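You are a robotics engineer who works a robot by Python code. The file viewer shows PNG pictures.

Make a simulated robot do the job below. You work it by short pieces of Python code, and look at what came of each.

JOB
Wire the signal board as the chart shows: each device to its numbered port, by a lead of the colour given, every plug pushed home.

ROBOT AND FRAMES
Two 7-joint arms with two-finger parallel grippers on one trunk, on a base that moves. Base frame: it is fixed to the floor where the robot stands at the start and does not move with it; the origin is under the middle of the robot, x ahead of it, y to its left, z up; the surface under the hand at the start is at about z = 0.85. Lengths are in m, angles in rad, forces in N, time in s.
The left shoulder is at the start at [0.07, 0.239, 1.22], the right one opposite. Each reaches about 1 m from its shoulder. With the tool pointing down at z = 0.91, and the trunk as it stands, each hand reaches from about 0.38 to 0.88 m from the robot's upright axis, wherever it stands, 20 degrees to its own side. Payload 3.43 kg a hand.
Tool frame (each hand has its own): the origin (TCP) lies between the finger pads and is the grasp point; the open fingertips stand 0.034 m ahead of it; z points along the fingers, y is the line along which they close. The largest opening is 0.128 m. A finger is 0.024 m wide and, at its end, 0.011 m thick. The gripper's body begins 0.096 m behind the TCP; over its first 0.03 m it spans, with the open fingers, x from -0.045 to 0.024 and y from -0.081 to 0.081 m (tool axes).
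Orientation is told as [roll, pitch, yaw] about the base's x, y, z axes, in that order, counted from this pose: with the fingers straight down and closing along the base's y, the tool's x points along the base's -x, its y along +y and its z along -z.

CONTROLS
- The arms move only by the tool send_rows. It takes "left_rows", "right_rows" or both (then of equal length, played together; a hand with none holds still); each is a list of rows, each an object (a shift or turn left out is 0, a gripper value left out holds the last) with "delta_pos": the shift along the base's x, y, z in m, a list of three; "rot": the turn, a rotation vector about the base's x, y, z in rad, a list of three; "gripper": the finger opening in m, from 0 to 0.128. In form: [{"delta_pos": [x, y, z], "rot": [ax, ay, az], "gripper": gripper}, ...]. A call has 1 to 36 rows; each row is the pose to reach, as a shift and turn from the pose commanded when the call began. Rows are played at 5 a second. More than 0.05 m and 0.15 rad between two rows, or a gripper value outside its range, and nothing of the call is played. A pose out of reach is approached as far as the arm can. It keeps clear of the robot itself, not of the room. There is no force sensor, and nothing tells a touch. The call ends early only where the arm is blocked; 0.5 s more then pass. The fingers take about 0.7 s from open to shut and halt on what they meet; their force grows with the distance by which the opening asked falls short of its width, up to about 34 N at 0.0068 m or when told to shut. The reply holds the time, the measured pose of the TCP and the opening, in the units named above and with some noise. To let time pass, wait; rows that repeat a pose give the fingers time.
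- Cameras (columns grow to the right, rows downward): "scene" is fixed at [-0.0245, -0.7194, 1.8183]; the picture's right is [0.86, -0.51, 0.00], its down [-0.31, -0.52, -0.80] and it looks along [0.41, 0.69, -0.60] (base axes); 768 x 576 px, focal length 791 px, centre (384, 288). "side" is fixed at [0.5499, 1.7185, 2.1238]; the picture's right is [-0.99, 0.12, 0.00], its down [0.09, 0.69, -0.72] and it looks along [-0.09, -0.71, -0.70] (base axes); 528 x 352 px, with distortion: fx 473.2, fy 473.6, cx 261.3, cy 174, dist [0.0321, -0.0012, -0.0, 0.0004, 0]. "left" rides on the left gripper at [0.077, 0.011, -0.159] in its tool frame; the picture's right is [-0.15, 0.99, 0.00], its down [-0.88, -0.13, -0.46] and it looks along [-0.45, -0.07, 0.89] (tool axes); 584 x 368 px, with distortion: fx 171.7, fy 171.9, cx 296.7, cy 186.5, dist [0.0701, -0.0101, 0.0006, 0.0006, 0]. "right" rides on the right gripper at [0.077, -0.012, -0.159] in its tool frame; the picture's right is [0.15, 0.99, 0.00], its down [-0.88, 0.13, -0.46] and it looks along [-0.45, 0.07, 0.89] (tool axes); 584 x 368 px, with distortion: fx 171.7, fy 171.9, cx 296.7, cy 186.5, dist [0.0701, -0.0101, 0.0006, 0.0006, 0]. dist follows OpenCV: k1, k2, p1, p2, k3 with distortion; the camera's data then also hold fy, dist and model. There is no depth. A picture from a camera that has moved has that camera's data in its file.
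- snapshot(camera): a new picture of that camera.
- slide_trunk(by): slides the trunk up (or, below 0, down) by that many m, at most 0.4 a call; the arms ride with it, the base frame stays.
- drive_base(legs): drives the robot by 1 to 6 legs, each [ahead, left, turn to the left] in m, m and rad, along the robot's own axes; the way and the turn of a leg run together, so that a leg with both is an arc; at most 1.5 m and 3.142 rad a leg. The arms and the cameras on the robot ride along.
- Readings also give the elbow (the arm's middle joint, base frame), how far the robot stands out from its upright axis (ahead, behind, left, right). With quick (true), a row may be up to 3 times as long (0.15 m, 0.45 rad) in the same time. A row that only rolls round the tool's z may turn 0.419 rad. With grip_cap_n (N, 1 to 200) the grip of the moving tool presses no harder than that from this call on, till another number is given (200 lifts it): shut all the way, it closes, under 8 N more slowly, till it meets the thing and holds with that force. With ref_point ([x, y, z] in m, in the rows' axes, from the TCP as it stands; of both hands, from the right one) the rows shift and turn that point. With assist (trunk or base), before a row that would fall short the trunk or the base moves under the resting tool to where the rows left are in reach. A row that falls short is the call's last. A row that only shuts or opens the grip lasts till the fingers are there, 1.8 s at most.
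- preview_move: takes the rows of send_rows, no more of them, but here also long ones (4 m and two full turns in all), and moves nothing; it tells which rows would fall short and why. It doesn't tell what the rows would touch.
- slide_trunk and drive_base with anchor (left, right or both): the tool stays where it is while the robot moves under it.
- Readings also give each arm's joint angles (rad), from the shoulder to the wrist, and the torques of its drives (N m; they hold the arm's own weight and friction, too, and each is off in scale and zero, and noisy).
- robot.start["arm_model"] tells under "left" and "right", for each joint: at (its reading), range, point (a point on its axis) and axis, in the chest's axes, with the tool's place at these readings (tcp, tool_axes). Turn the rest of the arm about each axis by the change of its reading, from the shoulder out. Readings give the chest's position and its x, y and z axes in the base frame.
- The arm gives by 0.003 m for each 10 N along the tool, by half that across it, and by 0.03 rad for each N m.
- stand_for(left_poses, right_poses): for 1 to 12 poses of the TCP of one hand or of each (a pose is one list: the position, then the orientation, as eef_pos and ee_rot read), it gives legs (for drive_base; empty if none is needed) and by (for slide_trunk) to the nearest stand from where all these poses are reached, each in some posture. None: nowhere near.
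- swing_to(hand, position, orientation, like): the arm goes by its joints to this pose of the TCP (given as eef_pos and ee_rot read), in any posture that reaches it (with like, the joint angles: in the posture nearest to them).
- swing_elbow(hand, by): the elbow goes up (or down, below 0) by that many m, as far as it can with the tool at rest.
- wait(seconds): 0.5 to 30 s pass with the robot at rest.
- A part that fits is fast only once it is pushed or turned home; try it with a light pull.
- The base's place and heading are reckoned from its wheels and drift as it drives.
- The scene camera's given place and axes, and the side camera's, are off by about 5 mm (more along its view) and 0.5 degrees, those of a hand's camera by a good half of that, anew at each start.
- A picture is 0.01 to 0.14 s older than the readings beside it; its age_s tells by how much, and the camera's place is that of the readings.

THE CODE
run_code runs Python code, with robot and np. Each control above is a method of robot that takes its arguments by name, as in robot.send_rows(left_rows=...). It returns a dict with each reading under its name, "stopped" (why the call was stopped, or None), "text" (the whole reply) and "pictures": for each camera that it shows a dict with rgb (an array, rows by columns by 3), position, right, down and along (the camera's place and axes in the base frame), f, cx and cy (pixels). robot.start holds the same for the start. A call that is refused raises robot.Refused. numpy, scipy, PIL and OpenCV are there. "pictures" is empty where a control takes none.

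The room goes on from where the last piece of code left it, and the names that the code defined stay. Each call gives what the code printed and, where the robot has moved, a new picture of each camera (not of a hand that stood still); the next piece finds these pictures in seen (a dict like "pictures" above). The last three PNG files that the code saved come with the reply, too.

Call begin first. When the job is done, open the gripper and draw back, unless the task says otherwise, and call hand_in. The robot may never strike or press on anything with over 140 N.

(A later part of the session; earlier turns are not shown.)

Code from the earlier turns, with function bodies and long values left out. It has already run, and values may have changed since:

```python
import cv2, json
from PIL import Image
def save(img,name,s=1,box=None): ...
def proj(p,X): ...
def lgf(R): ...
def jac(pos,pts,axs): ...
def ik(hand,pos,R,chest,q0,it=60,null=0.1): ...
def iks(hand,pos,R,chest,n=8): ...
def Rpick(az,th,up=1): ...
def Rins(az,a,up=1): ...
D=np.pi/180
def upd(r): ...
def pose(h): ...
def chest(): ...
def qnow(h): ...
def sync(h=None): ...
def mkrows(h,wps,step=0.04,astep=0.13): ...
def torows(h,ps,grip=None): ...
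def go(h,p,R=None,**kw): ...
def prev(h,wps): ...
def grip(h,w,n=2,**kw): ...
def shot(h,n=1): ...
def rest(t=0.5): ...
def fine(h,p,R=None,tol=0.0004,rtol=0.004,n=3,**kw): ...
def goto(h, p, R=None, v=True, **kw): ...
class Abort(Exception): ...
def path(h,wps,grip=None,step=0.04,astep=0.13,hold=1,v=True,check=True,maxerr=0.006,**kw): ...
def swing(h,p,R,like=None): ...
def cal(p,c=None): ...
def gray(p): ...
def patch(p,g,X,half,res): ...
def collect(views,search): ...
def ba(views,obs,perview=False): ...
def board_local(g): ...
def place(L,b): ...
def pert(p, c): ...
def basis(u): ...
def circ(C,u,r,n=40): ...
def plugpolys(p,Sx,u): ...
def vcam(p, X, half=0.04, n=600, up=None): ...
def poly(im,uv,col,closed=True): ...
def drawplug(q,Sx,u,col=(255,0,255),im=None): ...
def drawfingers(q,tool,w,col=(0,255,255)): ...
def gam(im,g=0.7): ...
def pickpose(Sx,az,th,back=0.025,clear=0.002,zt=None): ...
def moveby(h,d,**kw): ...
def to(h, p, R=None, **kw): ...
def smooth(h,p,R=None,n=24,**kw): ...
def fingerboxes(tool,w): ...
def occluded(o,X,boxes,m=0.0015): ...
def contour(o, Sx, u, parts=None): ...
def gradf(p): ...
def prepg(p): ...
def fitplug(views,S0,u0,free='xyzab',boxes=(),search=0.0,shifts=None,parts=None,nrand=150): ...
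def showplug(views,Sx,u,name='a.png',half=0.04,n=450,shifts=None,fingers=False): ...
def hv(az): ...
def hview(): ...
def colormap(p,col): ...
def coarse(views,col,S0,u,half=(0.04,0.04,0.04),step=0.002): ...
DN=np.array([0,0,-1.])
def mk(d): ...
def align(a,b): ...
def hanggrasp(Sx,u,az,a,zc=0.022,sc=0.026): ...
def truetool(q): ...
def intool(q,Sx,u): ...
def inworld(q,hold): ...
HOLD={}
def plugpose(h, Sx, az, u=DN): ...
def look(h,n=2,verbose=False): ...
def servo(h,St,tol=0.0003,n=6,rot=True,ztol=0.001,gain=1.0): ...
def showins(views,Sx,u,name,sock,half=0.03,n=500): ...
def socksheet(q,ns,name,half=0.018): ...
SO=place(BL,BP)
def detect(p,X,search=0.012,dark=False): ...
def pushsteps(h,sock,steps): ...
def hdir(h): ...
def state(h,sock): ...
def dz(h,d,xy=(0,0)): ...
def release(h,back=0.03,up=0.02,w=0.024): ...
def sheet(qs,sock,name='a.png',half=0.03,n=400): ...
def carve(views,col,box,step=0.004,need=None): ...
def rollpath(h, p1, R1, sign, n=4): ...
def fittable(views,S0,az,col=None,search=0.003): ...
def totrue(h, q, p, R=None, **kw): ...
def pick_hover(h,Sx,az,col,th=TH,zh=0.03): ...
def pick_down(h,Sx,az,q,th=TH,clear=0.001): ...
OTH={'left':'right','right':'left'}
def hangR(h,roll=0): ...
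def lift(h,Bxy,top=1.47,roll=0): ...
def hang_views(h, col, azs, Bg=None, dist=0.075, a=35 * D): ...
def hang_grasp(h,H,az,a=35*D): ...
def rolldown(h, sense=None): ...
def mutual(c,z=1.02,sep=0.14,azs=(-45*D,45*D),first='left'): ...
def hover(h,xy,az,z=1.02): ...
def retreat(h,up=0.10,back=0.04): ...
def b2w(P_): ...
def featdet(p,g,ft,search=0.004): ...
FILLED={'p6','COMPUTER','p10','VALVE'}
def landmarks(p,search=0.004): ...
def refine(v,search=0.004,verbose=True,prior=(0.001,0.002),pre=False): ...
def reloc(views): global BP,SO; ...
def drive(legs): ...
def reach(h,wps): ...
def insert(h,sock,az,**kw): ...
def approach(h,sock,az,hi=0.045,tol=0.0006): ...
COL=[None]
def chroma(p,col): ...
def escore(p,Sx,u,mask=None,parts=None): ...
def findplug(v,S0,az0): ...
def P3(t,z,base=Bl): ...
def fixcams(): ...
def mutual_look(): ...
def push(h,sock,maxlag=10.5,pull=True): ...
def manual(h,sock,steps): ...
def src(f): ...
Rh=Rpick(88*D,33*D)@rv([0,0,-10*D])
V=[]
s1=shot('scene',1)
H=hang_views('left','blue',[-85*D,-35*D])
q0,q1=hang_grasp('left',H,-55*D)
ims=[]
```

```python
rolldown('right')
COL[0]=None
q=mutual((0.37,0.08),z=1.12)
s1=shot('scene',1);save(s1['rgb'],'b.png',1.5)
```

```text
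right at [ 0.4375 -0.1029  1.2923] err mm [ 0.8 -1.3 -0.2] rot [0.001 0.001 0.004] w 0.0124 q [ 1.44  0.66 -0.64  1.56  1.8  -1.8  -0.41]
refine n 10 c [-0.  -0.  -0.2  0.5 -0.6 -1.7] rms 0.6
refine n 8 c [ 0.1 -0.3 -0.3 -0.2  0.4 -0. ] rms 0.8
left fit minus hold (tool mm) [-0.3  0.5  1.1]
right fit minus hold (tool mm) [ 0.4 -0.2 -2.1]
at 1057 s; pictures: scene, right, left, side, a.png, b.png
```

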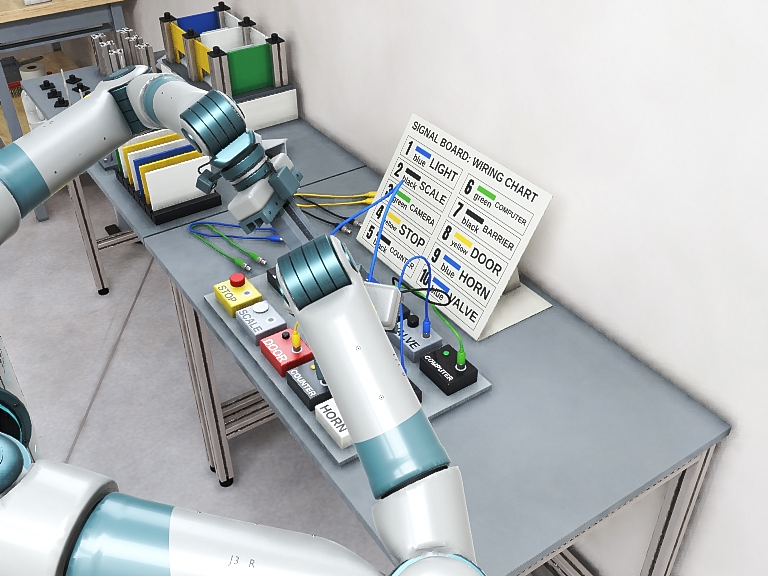

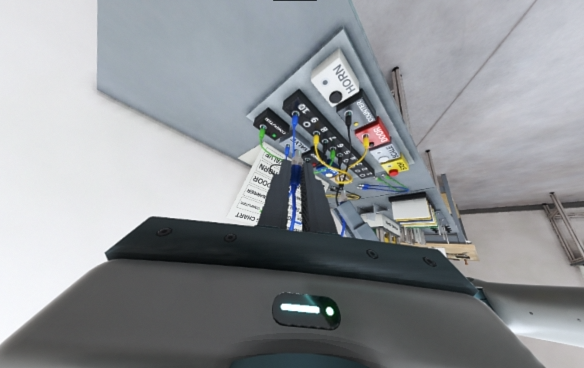

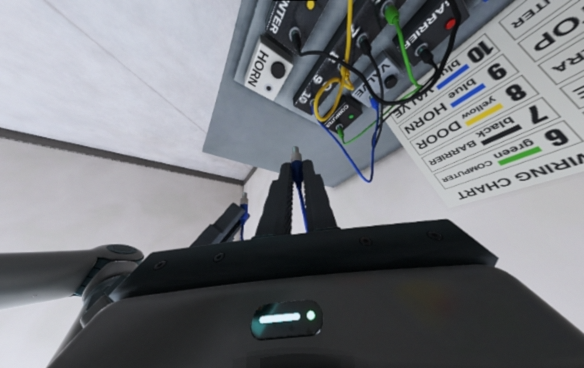

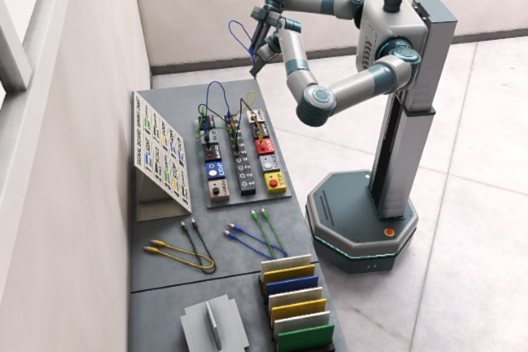

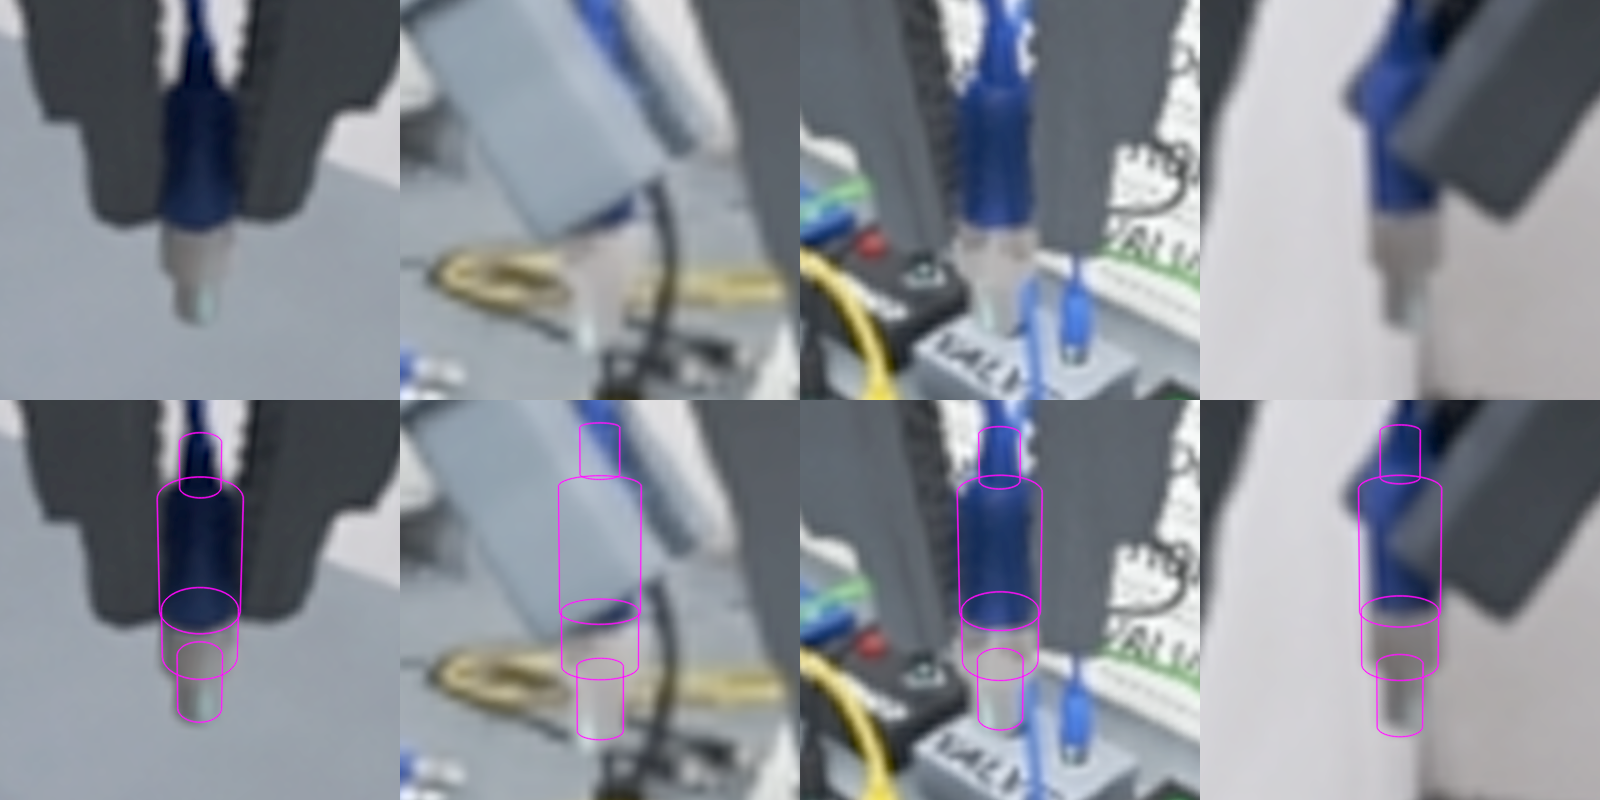

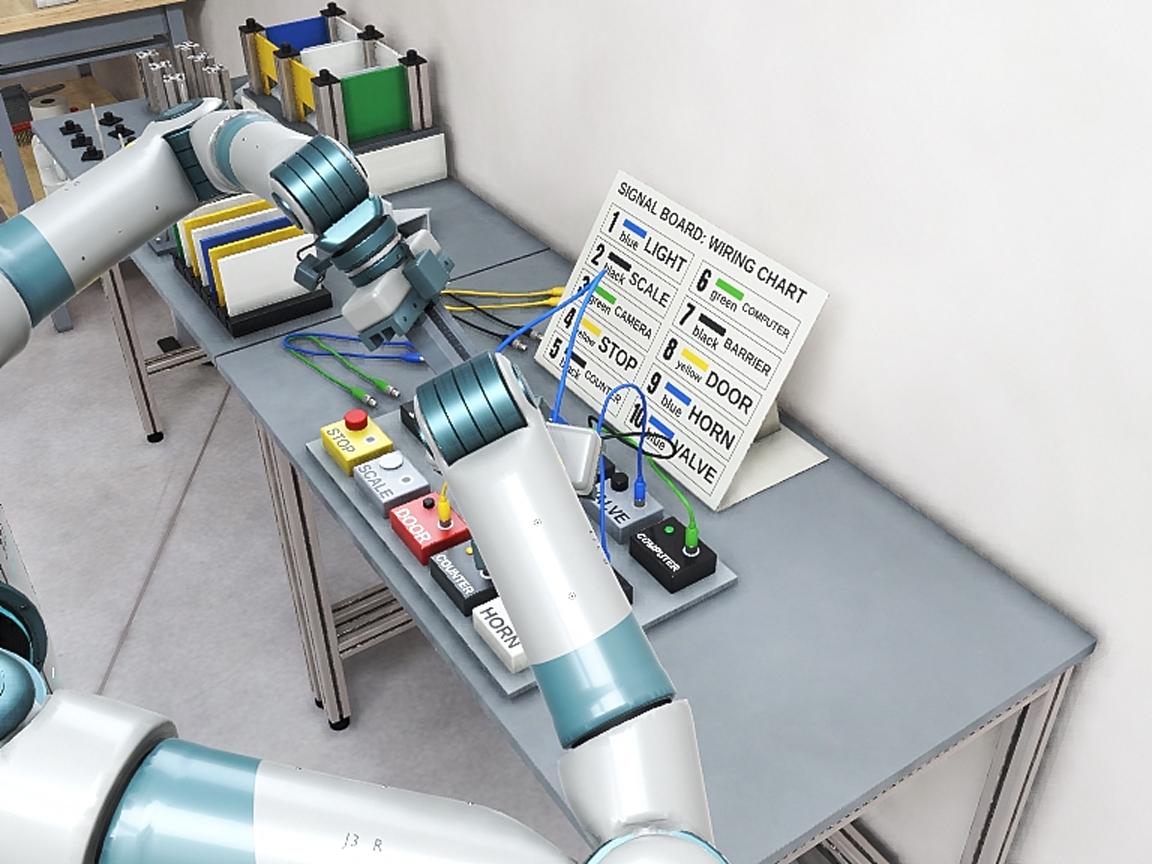

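```python
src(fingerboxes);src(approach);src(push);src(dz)
ims=[]
for hh in ('left','right'):
    Sx,u=inworld(q[hh],HOLD[hh]);w=vcam(q[OTH[hh]],Sx-0.014*u,0.04,700);drawplug(w,Sx,u)
    for b in fingerboxes(truetool(q[hh]),q[hh]['w']):
        P=proj(w,np.array(b).reshape(-1,3));hull=cv2.convexHull(P.astype(np.float32)).reshape(-1,2)
        poly(w['rgb'],np.vstack([hull,hull[:1]]),(0,255,0))
    ims.append(w['rgb'])
Image.fromarray(gam(np.hstack(ims),0.7)).save('a.png')
```

```text
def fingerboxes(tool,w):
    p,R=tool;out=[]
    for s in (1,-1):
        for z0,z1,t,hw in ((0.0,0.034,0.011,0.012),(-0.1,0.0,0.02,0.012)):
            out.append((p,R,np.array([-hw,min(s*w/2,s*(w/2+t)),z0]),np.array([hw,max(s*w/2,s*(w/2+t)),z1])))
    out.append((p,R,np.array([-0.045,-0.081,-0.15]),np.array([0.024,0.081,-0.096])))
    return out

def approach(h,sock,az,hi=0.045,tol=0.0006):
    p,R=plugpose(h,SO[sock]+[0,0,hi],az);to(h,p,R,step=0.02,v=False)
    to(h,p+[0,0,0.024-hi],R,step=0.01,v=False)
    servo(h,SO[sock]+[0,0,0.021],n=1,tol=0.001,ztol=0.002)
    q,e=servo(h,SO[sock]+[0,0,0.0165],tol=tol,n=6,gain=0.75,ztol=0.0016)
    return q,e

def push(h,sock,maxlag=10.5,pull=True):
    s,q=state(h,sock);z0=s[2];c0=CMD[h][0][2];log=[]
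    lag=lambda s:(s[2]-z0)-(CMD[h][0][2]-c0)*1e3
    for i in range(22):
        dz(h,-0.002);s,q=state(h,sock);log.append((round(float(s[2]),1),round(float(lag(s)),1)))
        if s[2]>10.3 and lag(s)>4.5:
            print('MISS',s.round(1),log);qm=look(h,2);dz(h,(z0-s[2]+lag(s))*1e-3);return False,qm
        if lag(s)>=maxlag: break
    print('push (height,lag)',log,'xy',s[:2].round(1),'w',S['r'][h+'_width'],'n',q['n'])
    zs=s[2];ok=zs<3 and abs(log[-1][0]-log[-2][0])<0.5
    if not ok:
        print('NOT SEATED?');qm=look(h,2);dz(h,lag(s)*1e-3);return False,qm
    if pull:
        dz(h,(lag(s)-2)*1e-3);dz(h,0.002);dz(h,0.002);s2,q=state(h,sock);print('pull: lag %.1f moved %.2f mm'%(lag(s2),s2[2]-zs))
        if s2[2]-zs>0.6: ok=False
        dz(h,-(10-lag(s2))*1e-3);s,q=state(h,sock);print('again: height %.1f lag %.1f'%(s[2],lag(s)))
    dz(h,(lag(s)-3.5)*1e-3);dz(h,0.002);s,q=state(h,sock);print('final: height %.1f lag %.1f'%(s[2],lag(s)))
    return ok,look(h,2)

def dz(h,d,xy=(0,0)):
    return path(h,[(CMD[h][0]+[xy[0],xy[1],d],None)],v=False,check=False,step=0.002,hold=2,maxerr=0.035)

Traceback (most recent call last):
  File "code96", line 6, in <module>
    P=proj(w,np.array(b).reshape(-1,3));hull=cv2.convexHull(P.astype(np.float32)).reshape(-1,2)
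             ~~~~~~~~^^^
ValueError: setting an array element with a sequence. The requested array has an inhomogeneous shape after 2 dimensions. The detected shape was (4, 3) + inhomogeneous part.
at 1057 s; pictures: none, as the robot has not moved
```

```python
import itertools
def drawfingers(w,tool,wd):
    for p,R,lo,hi in fingerboxes(tool,wd)[0:4:2]:
        C=np.array(list(itertools.product(*zip(lo,hi))))@R.T+p;P=proj(w,C)
        for i in range(8):
            for j in range(i):
                if bin(i^j).count('1')==1: cv2.line(w['rgb'],tuple(P[i].round().astype(int)),tuple(P[j].round().astype(int)),(0,255,0),1)
def crosscheck(q,name='a.png'):
    ims=[]
    for hh in ('left','right'):
        Sx,u=inworld(q[hh],HOLD[hh]);w=vcam(q[OTH[hh]],Sx-0.014*u,0.04,700);drawplug(w,Sx,u);drawfingers(w,truetool(q[hh]),q[hh]['w']);ims.append(w['rgb'])
    Image.fromarray(gam(np.hstack(ims),0.7)).save(name)
crosscheck(q)
```

```text
at 1057 s; pictures: a.png
```

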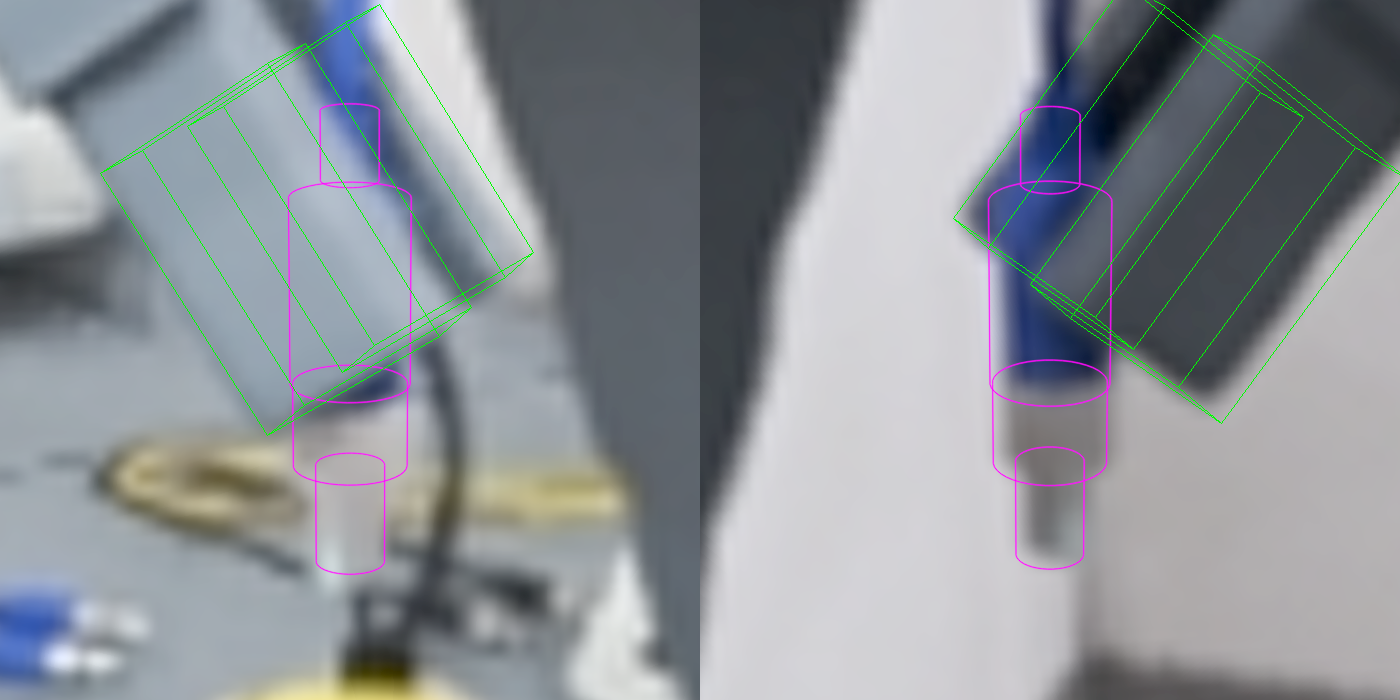

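```python
for xy,az,z in [((0.32,0.24),-60*D,1.10),((0.33,0.24),-60*D,1.10),((0.34,0.24),-70*D,1.10)]:
    P_=plugpose('left',(xy[0],xy[1],z),az);ok=reach('left',[P_]);print(xy,ok)
    if ok: break
for az_ in (0,-10,-20):
    print(az_,prev('left',[plugpose('left',(0.35,0.12,1.08),az_*D),plugpose('left',SO['HORN']+[0,0,0.10],az_*D),plugpose('left',SO['HORN']-[0,0,0.012],az_*D)]))
print(prev('right',[plugpose('right',SO['p9']+[0,0,0.13],37*D),plugpose('right',SO['p9']-[0,0,0.012],37*D)]))
hover('left',xy,az,z)
hover('right',(0.43,0.125),37*D,1.08)
hover('right',SO['p9'][:2],37*D,1.0)
s1=shot('scene',1);save(s1['rgb'],'a.png',2.5,(230,150,560,450));s2=shot('left',1);save(s2['rgb'],'b.png',2);s3=shot('right',1);save(s3['rgb'],'c.png',2)
```

```text
(0.32, 0.24) True
0 every row is in reach
-10 every row is in reach
-20 every row is in reach
every row is in reach
at 1062 s; pictures: scene, right, left, side, a.png, b.png, c.png
```

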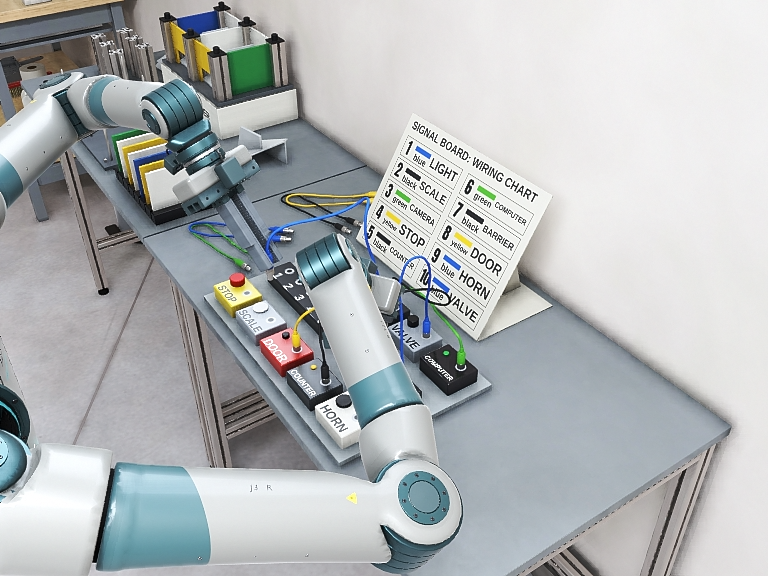

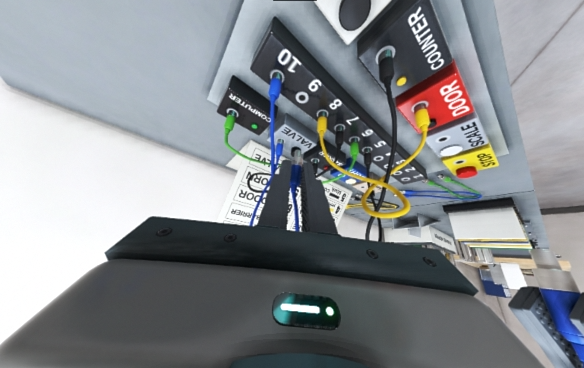

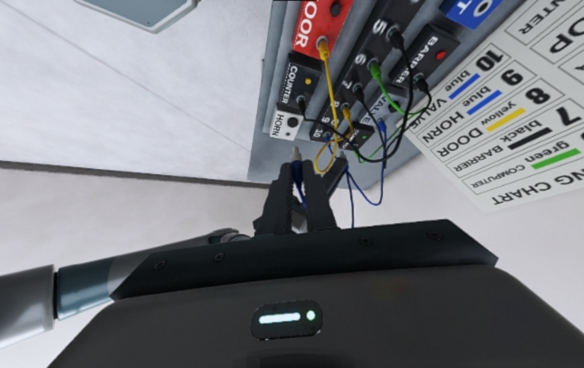

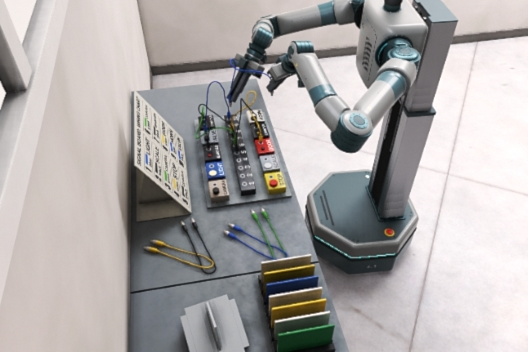

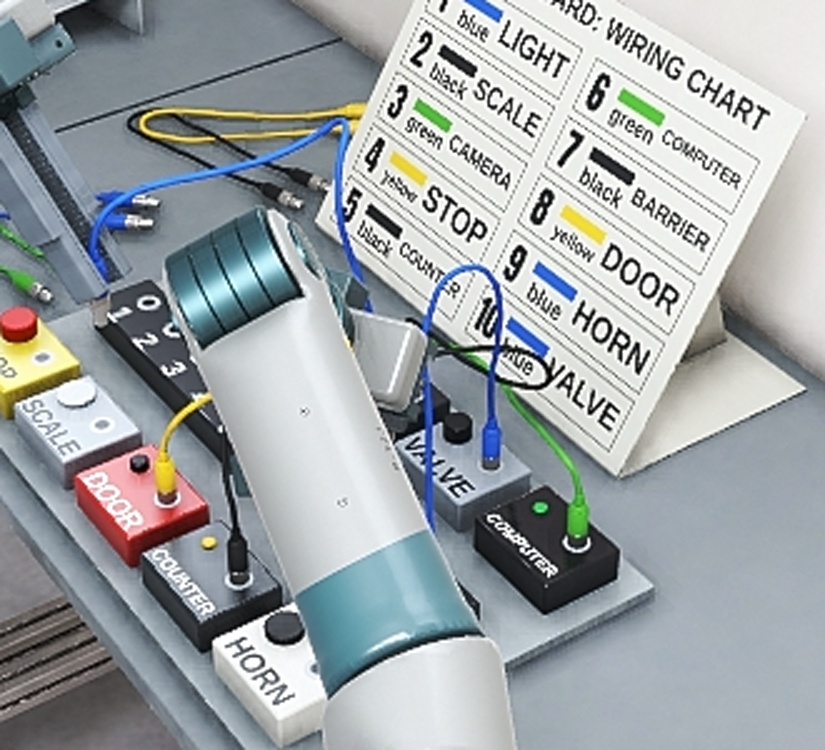

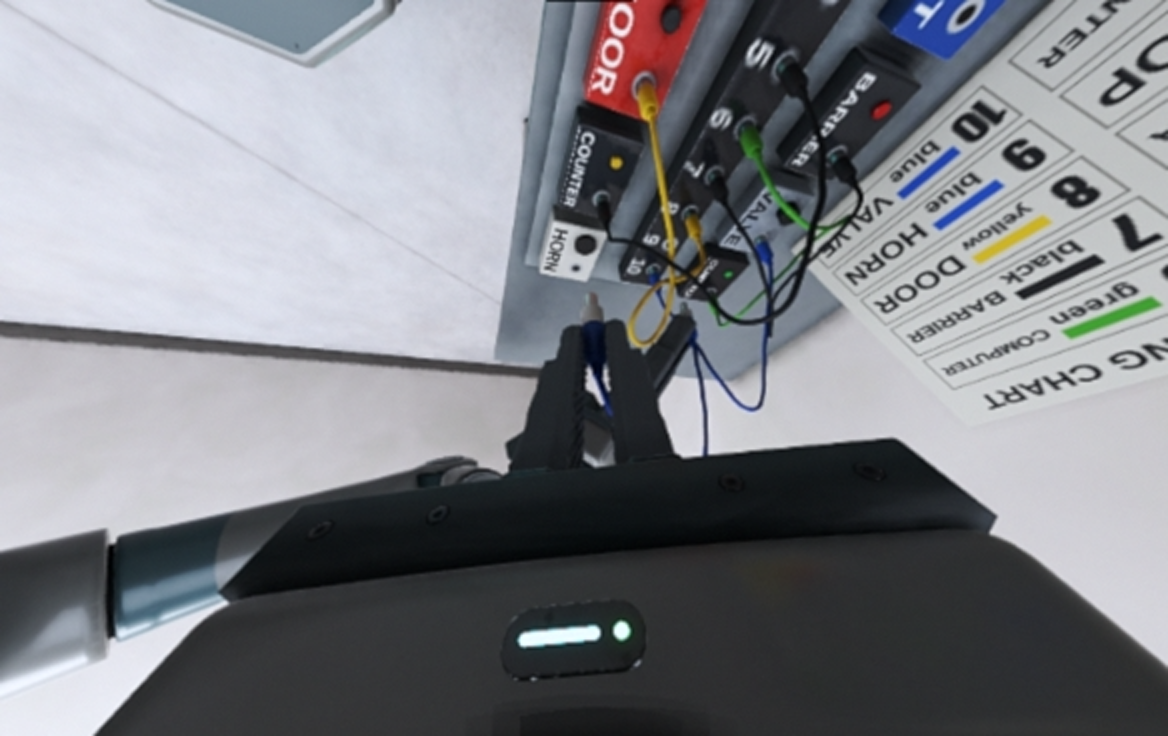

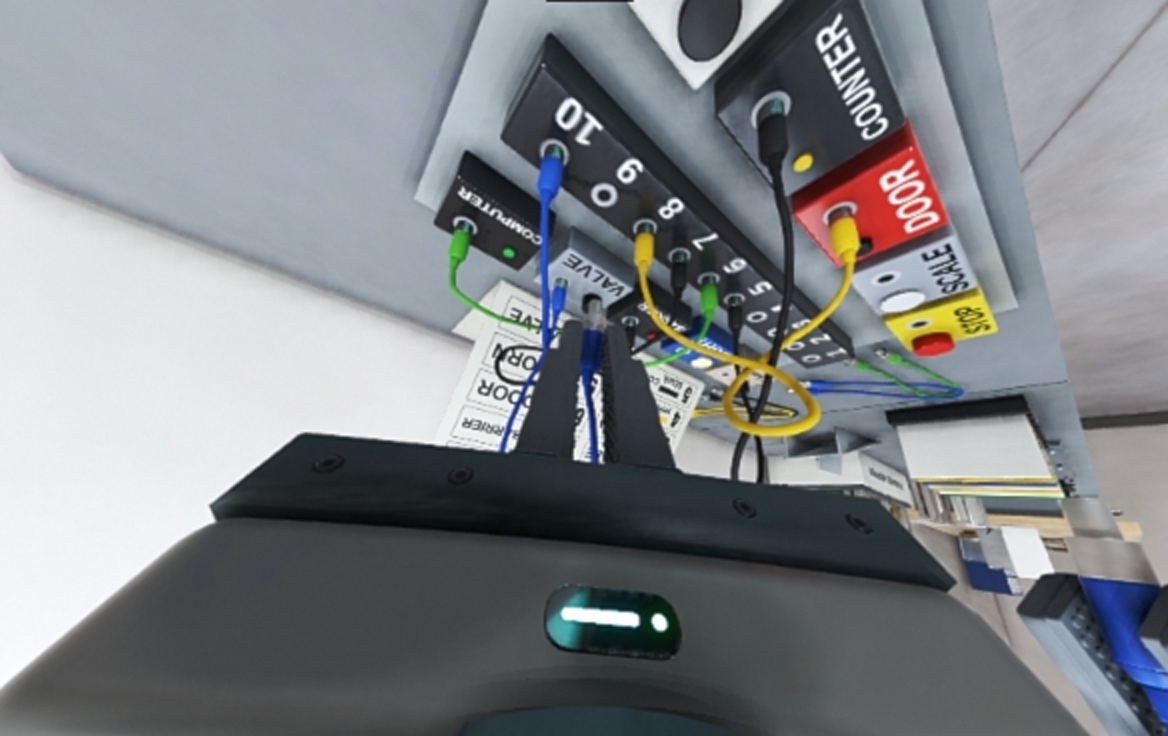

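```python
ok,qs=insert('right','p9',37*D,zh=0.99);print(ok)
```

```text
servo 0 n 13 e mm [-0.47  0.82 -3.44] tilt deg [-0.2  0.2] c [-0.1 -0.6  2.2 -0.9  2.1  2.9]
  servo 1 n 10 e mm [-0.12 -0.09  0.99] tilt deg [-0.3  0.3] c [ 0.1 -0.6  2.   0.9  2.3  1.6]
  servo 0 n 10 e mm [-0.12 -0.09 -3.51] tilt deg [-0.3  0.3] c [ 0.1 -0.6  2.   0.9  2.3  1.6]
  servo 1 n 13 e mm [-0.06  0.46 -1.01] tilt deg [-0.3  0.4] c [-0.5 -0.1  0.8  0.8  2.9  1.1]
MISS [-0.2 -1.  12.2] [(16.2, 0.7), (13.9, 0.4), (12.4, 0.9), (12.3, 2.8), (12.2, 4.7)]
False
at 1072 s; pictures: scene, right, side, p9.png
```

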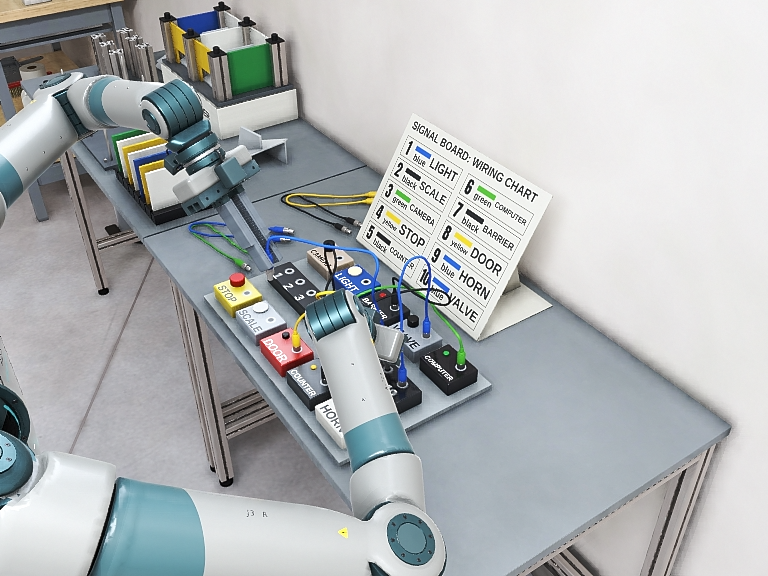

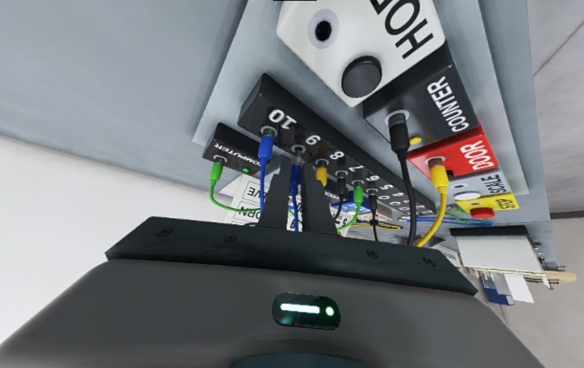

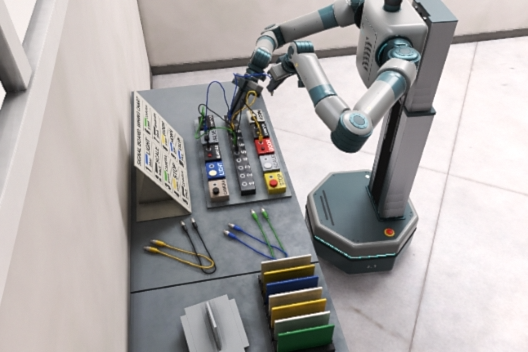

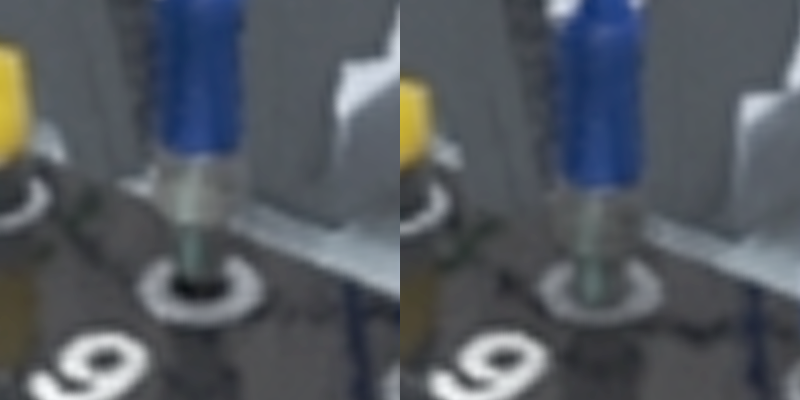

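```python
qm=qs[-1];ims=[]
for p_ in qs:
    Sx,u=inworld(p_,HOLD['right']);print((Sx-SO['p9'])*1e3,u)
    w=vcam(p_,SO['p9']+[0,0,0.014],0.03,700);raw=w['rgb'].copy();drawplug(w,Sx,u)
    for r_ in (0.0045,0.009): poly(w['rgb'],proj(w,circ(SO['p9'],DN,r_)),(255,255,0))
    ims.append(np.vstack([raw,w['rgb']]))
Image.fromarray(gam(np.hstack(ims),0.6)).save('a.png')
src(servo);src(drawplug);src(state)
```

```text
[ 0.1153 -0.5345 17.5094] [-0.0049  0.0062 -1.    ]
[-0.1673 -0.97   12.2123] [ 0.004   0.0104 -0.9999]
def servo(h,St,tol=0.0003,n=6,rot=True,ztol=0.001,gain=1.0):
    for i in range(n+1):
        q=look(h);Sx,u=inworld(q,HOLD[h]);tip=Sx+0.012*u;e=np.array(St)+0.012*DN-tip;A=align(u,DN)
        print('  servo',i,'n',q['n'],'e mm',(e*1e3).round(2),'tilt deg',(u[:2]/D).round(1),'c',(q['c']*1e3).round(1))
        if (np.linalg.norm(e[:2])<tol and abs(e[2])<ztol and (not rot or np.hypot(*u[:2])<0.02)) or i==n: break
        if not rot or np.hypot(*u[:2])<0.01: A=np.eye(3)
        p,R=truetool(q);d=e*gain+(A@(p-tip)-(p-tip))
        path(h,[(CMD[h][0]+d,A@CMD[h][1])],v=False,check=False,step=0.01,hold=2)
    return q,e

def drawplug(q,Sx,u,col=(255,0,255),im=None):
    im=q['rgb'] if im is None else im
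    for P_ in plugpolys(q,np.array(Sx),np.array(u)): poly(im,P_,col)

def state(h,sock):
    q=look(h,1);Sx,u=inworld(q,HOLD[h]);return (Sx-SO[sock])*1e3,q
at 1072 s; pictures: a.png
```

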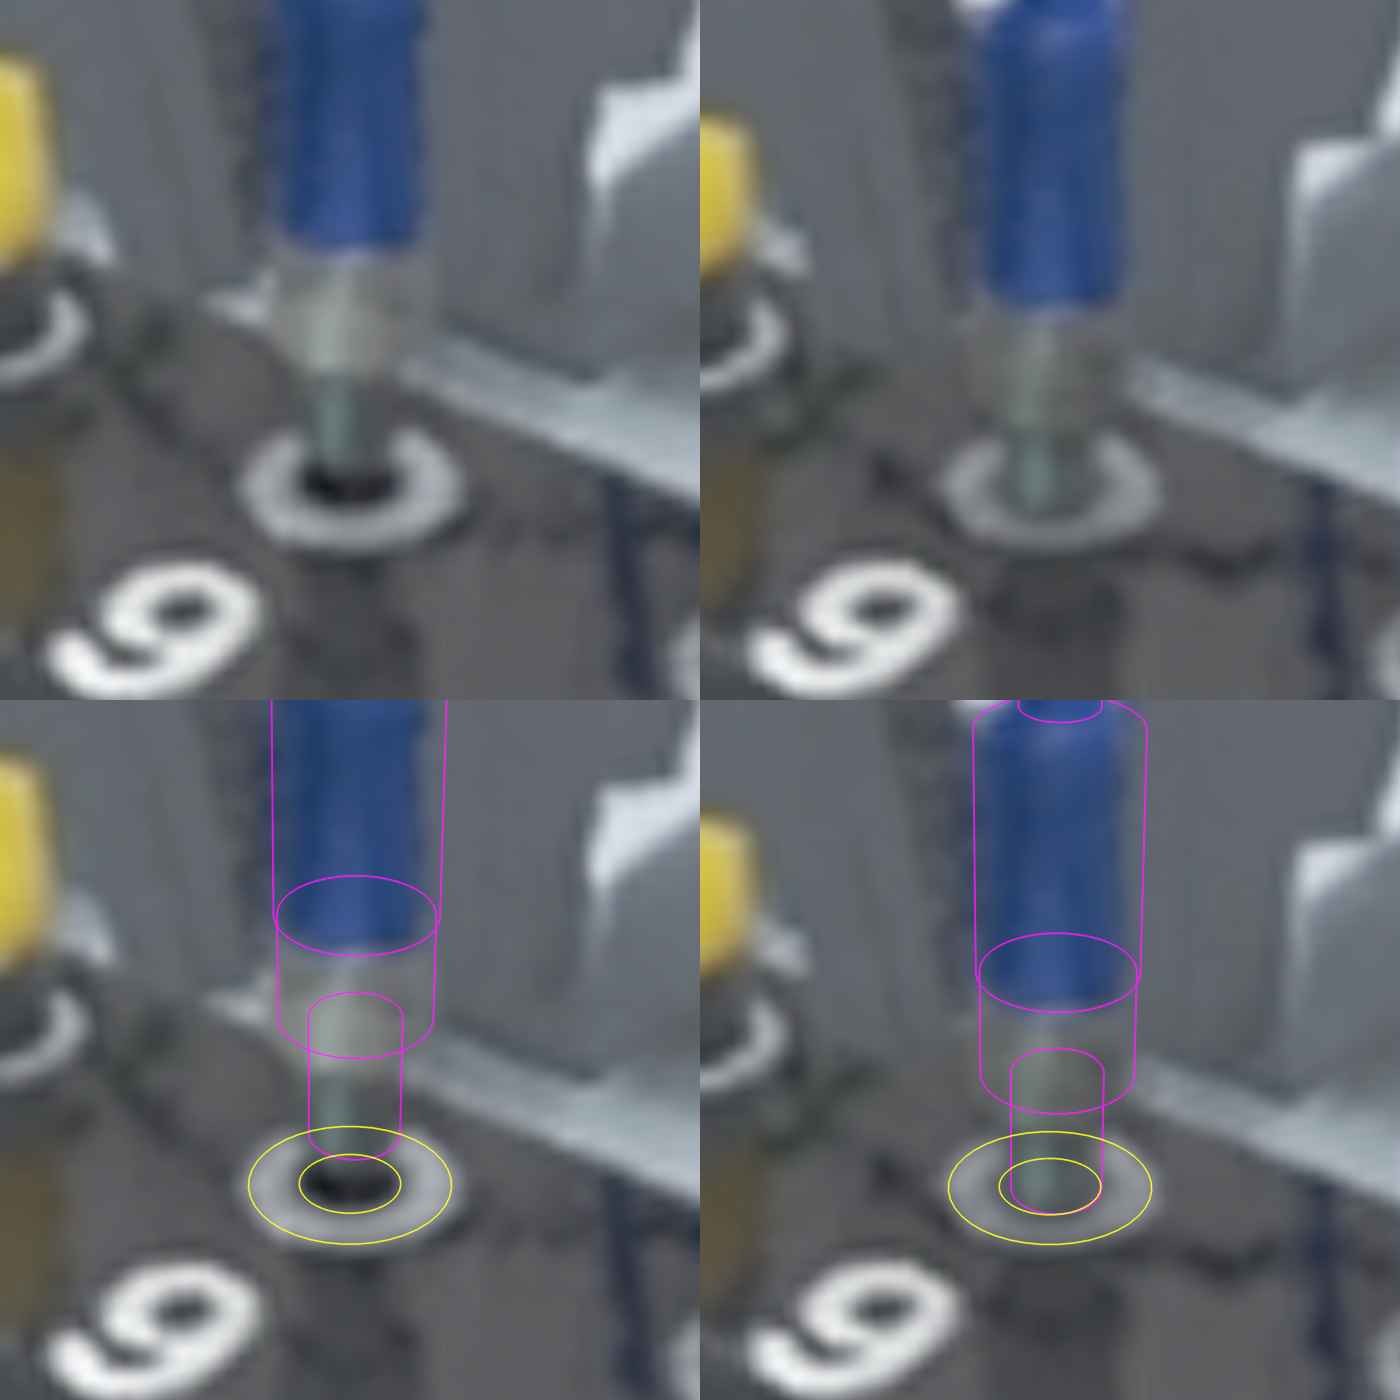

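```python
s_,u_=HOLD['right'];HOLD['right']=(s_+0.0012*np.array([0.767,0,-0.641])+[0,0.0003,0],u_)
def retry(h,sock,tol=0.0005):
    q,e=servo(h,SO[sock]+[0,0,0.0165],tol=tol,n=6,gain=0.75,ztol=0.0016);qs=[q]
    ok,q=push(h,sock);qs.append(q)
    if ok: qs.append(release(h));FILLED.add(sock)
    sheet(qs,sock,sock+'.png');return ok,qs
ok,qs=retry('right','p9');print(ok)
```

```text
servo 0 n 13 e mm [ 0.75  0.92 -0.44] tilt deg [-0.3  0.1] c [-0.3  0.5  0.6  0.7  1.9  0.4]
  servo 1 n 13 e mm [-0.78 -0.2  -0.03] tilt deg [-0.3  0.1] c [-0.4 -0.1  0.7  0.5  1.8  0.1]
  servo 2 n 13 e mm [0.12 0.04 0.12] tilt deg [-0.3  0.1] c [ 1.1 -0.2  0.7  0.5  1.9  2. ]
push (height,lag) [(14.4, 0.0), (12.8, 0.4), (11.7, 1.3), (10.2, 1.8), (8.7, 2.3), (7.1, 2.7), (6.4, 4.0), (5.5, 5.1), (4.9, 6.5), (4.6, 8.2), (0.6, 6.2), (0.5, 8.1), (0.5, 10.1), (0.5, 12.1)] xy [-0.3 -0.2] w 0.0124 n 12
pull: lag -2.0 moved 0.01 mm
again: height 0.5 lag 10.0
final: height 0.5 lag 1.5
True
at 1093 s; pictures: scene, right, side, p9.png
```

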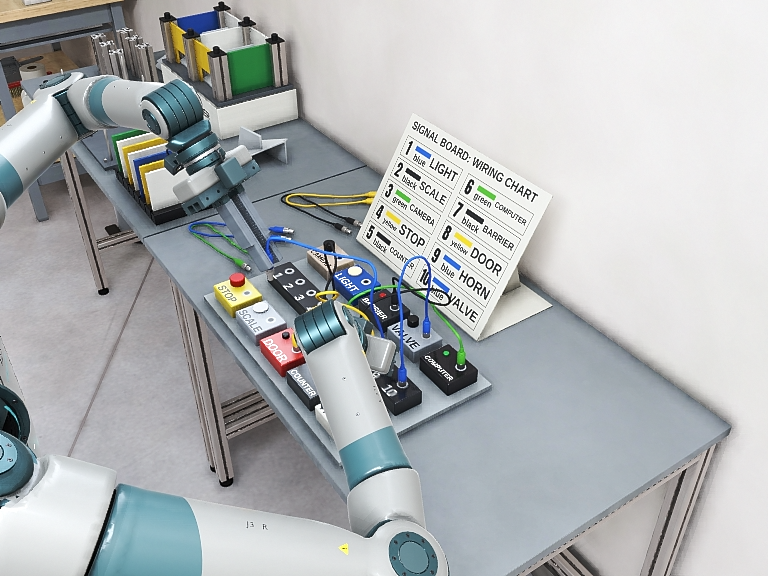

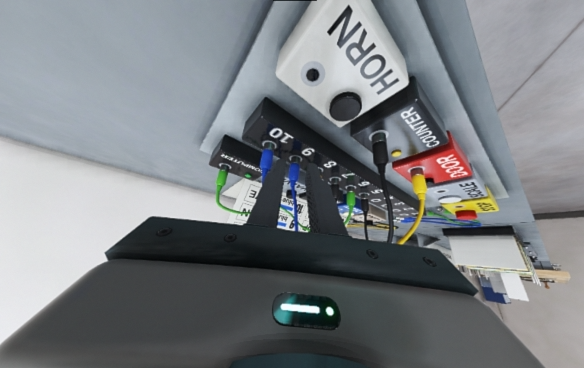

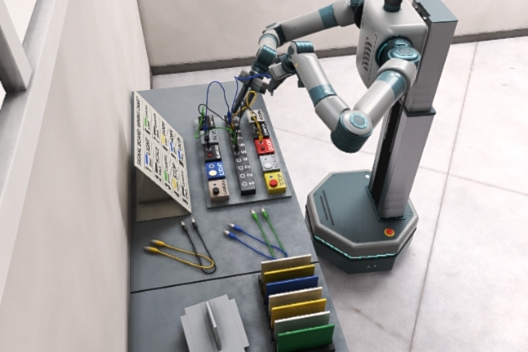

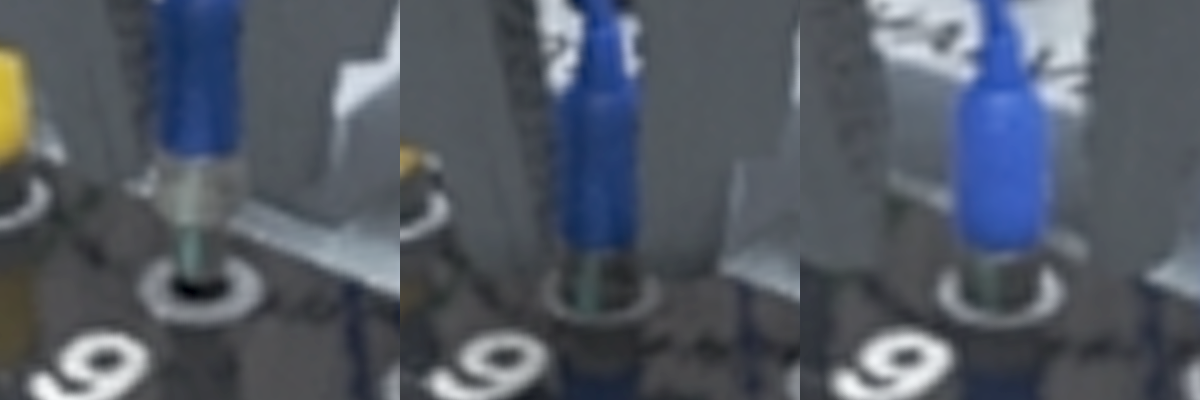

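```python
print(pose('right')[0])
W=[((0.40,0.085,1.0),None),((0.39,0.0,1.06),None),((0.42,-0.20,1.12),Rins(45*D,30*D))]
print(prev('right',W))
path('right',W,step=0.025)
hover('left',(0.33,0.16),-30*D,1.13)
s1=shot('scene',1);save(s1['rgb'],'a.png',2.5,(230,150,560,480));s2=shot('left',1);save(s2['rgb'],'b.png',2)
```

```text
[0.4344 0.1217 0.954 ]
every row is in reach
right at [ 0.419  -0.2016  1.1176] err mm [-1.  -1.6 -2.4] rot [0.002 0.003 0.006] w 0.0246 q [ 1.26  1.04 -0.91  1.94  1.53 -1.46  0.05]
at 1099 s; pictures: scene, right, left, side, a.png, b.png
```

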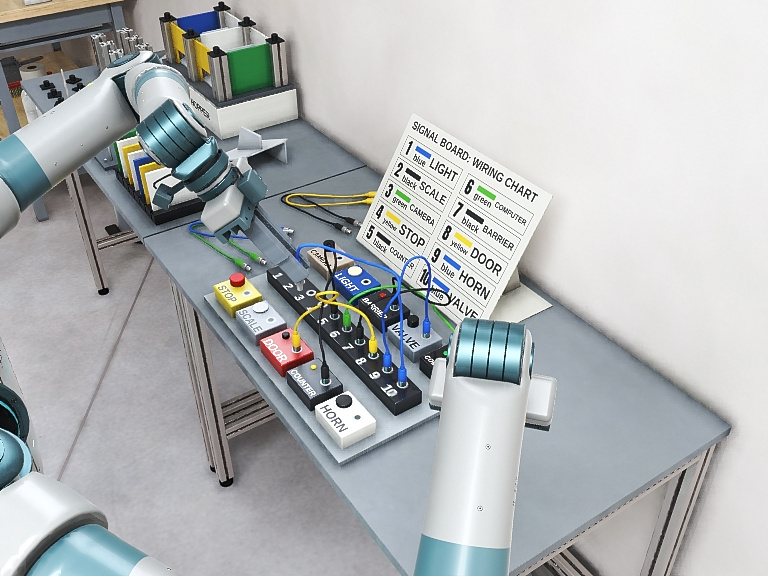

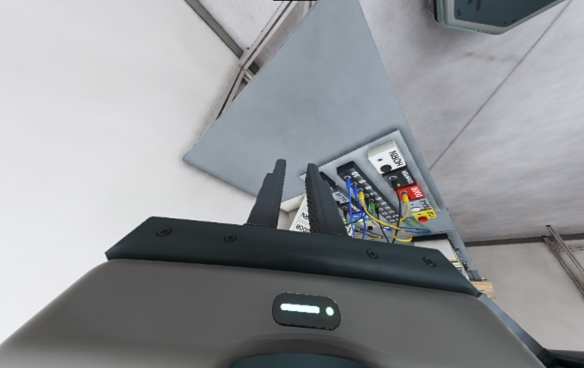

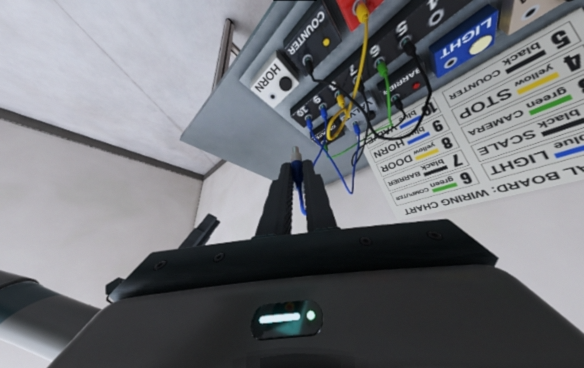

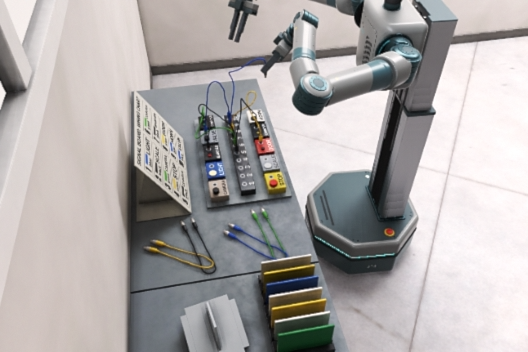

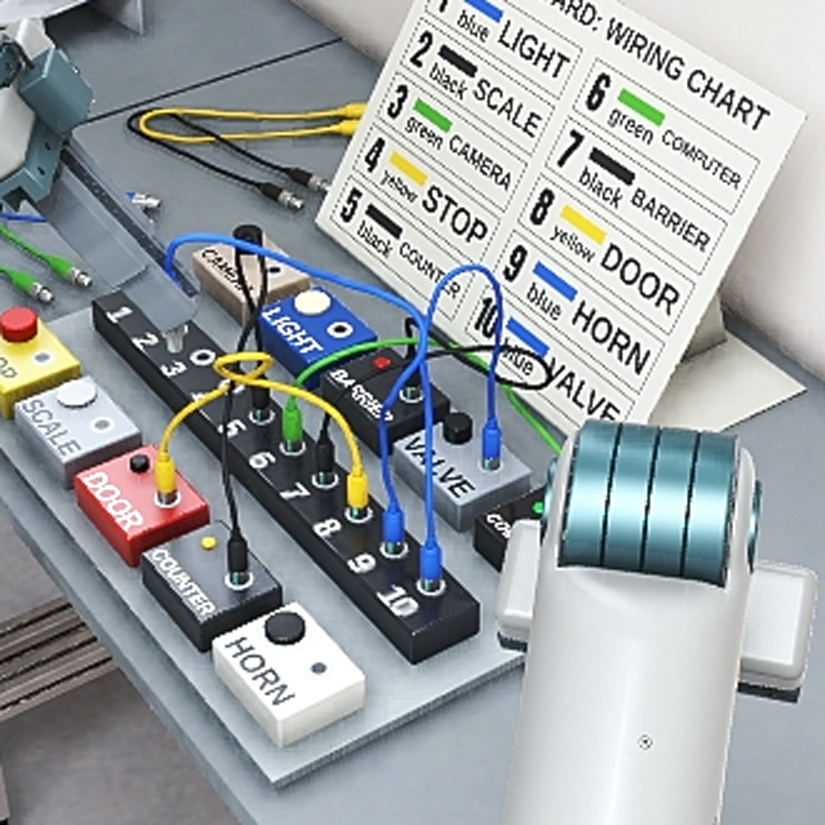

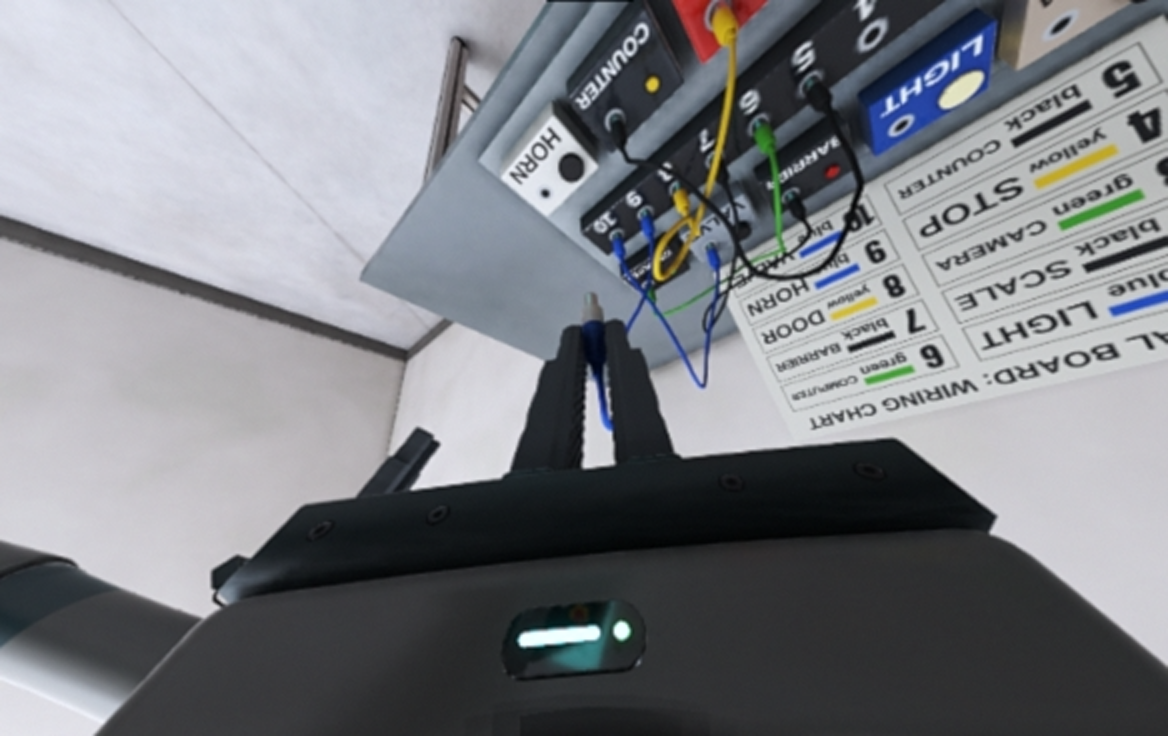

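```python
hover('left',(0.365,0.085),0*D,1.08)
ok,qs=insert('left','HORN',0*D,zh=1.0);print(ok)
```

```text
servo 0 n 13 e mm [-1.56 -0.05 -3.58] tilt deg [-0.1 -0.2] c [0.1 0.2 0.8 0.3 0.3 1.1]
  servo 1 n 13 e mm [-0.94 -0.2  -0.98] tilt deg [-0.1 -0.2] c [-0.2 -0.2  1.2  0.4 -0.   0.9]
  servo 0 n 13 e mm [-0.94 -0.2  -5.48] tilt deg [-0.1 -0.2] c [-0.2 -0.2  1.2  0.4 -0.   0.8]
  servo 1 n 12 e mm [ 0.04 -0.35 -0.88] tilt deg [-0.1 -0.3] c [ 0.9  0.1  0.8  0.2 -0.7  0.4]
push (height,lag) [(14.3, -1.0), (13.2, -0.2), (11.1, -0.3), (10.0, 0.6), (7.6, 0.2), (7.0, 1.6), (5.9, 2.5), (5.4, 4.0), (1.9, 2.6), (1.3, 3.9), (1.3, 5.9), (1.2, 7.8), (1.2, 9.8), (1.2, 11.8)] xy [-0.  -0.1] w 0.0124 n 11
pull: lag -1.9 moved 0.14 mm
again: height 1.2 lag 9.9
final: height 1.2 lag 1.6
True
at 1127 s; pictures: scene, left, side, HORN.png
```

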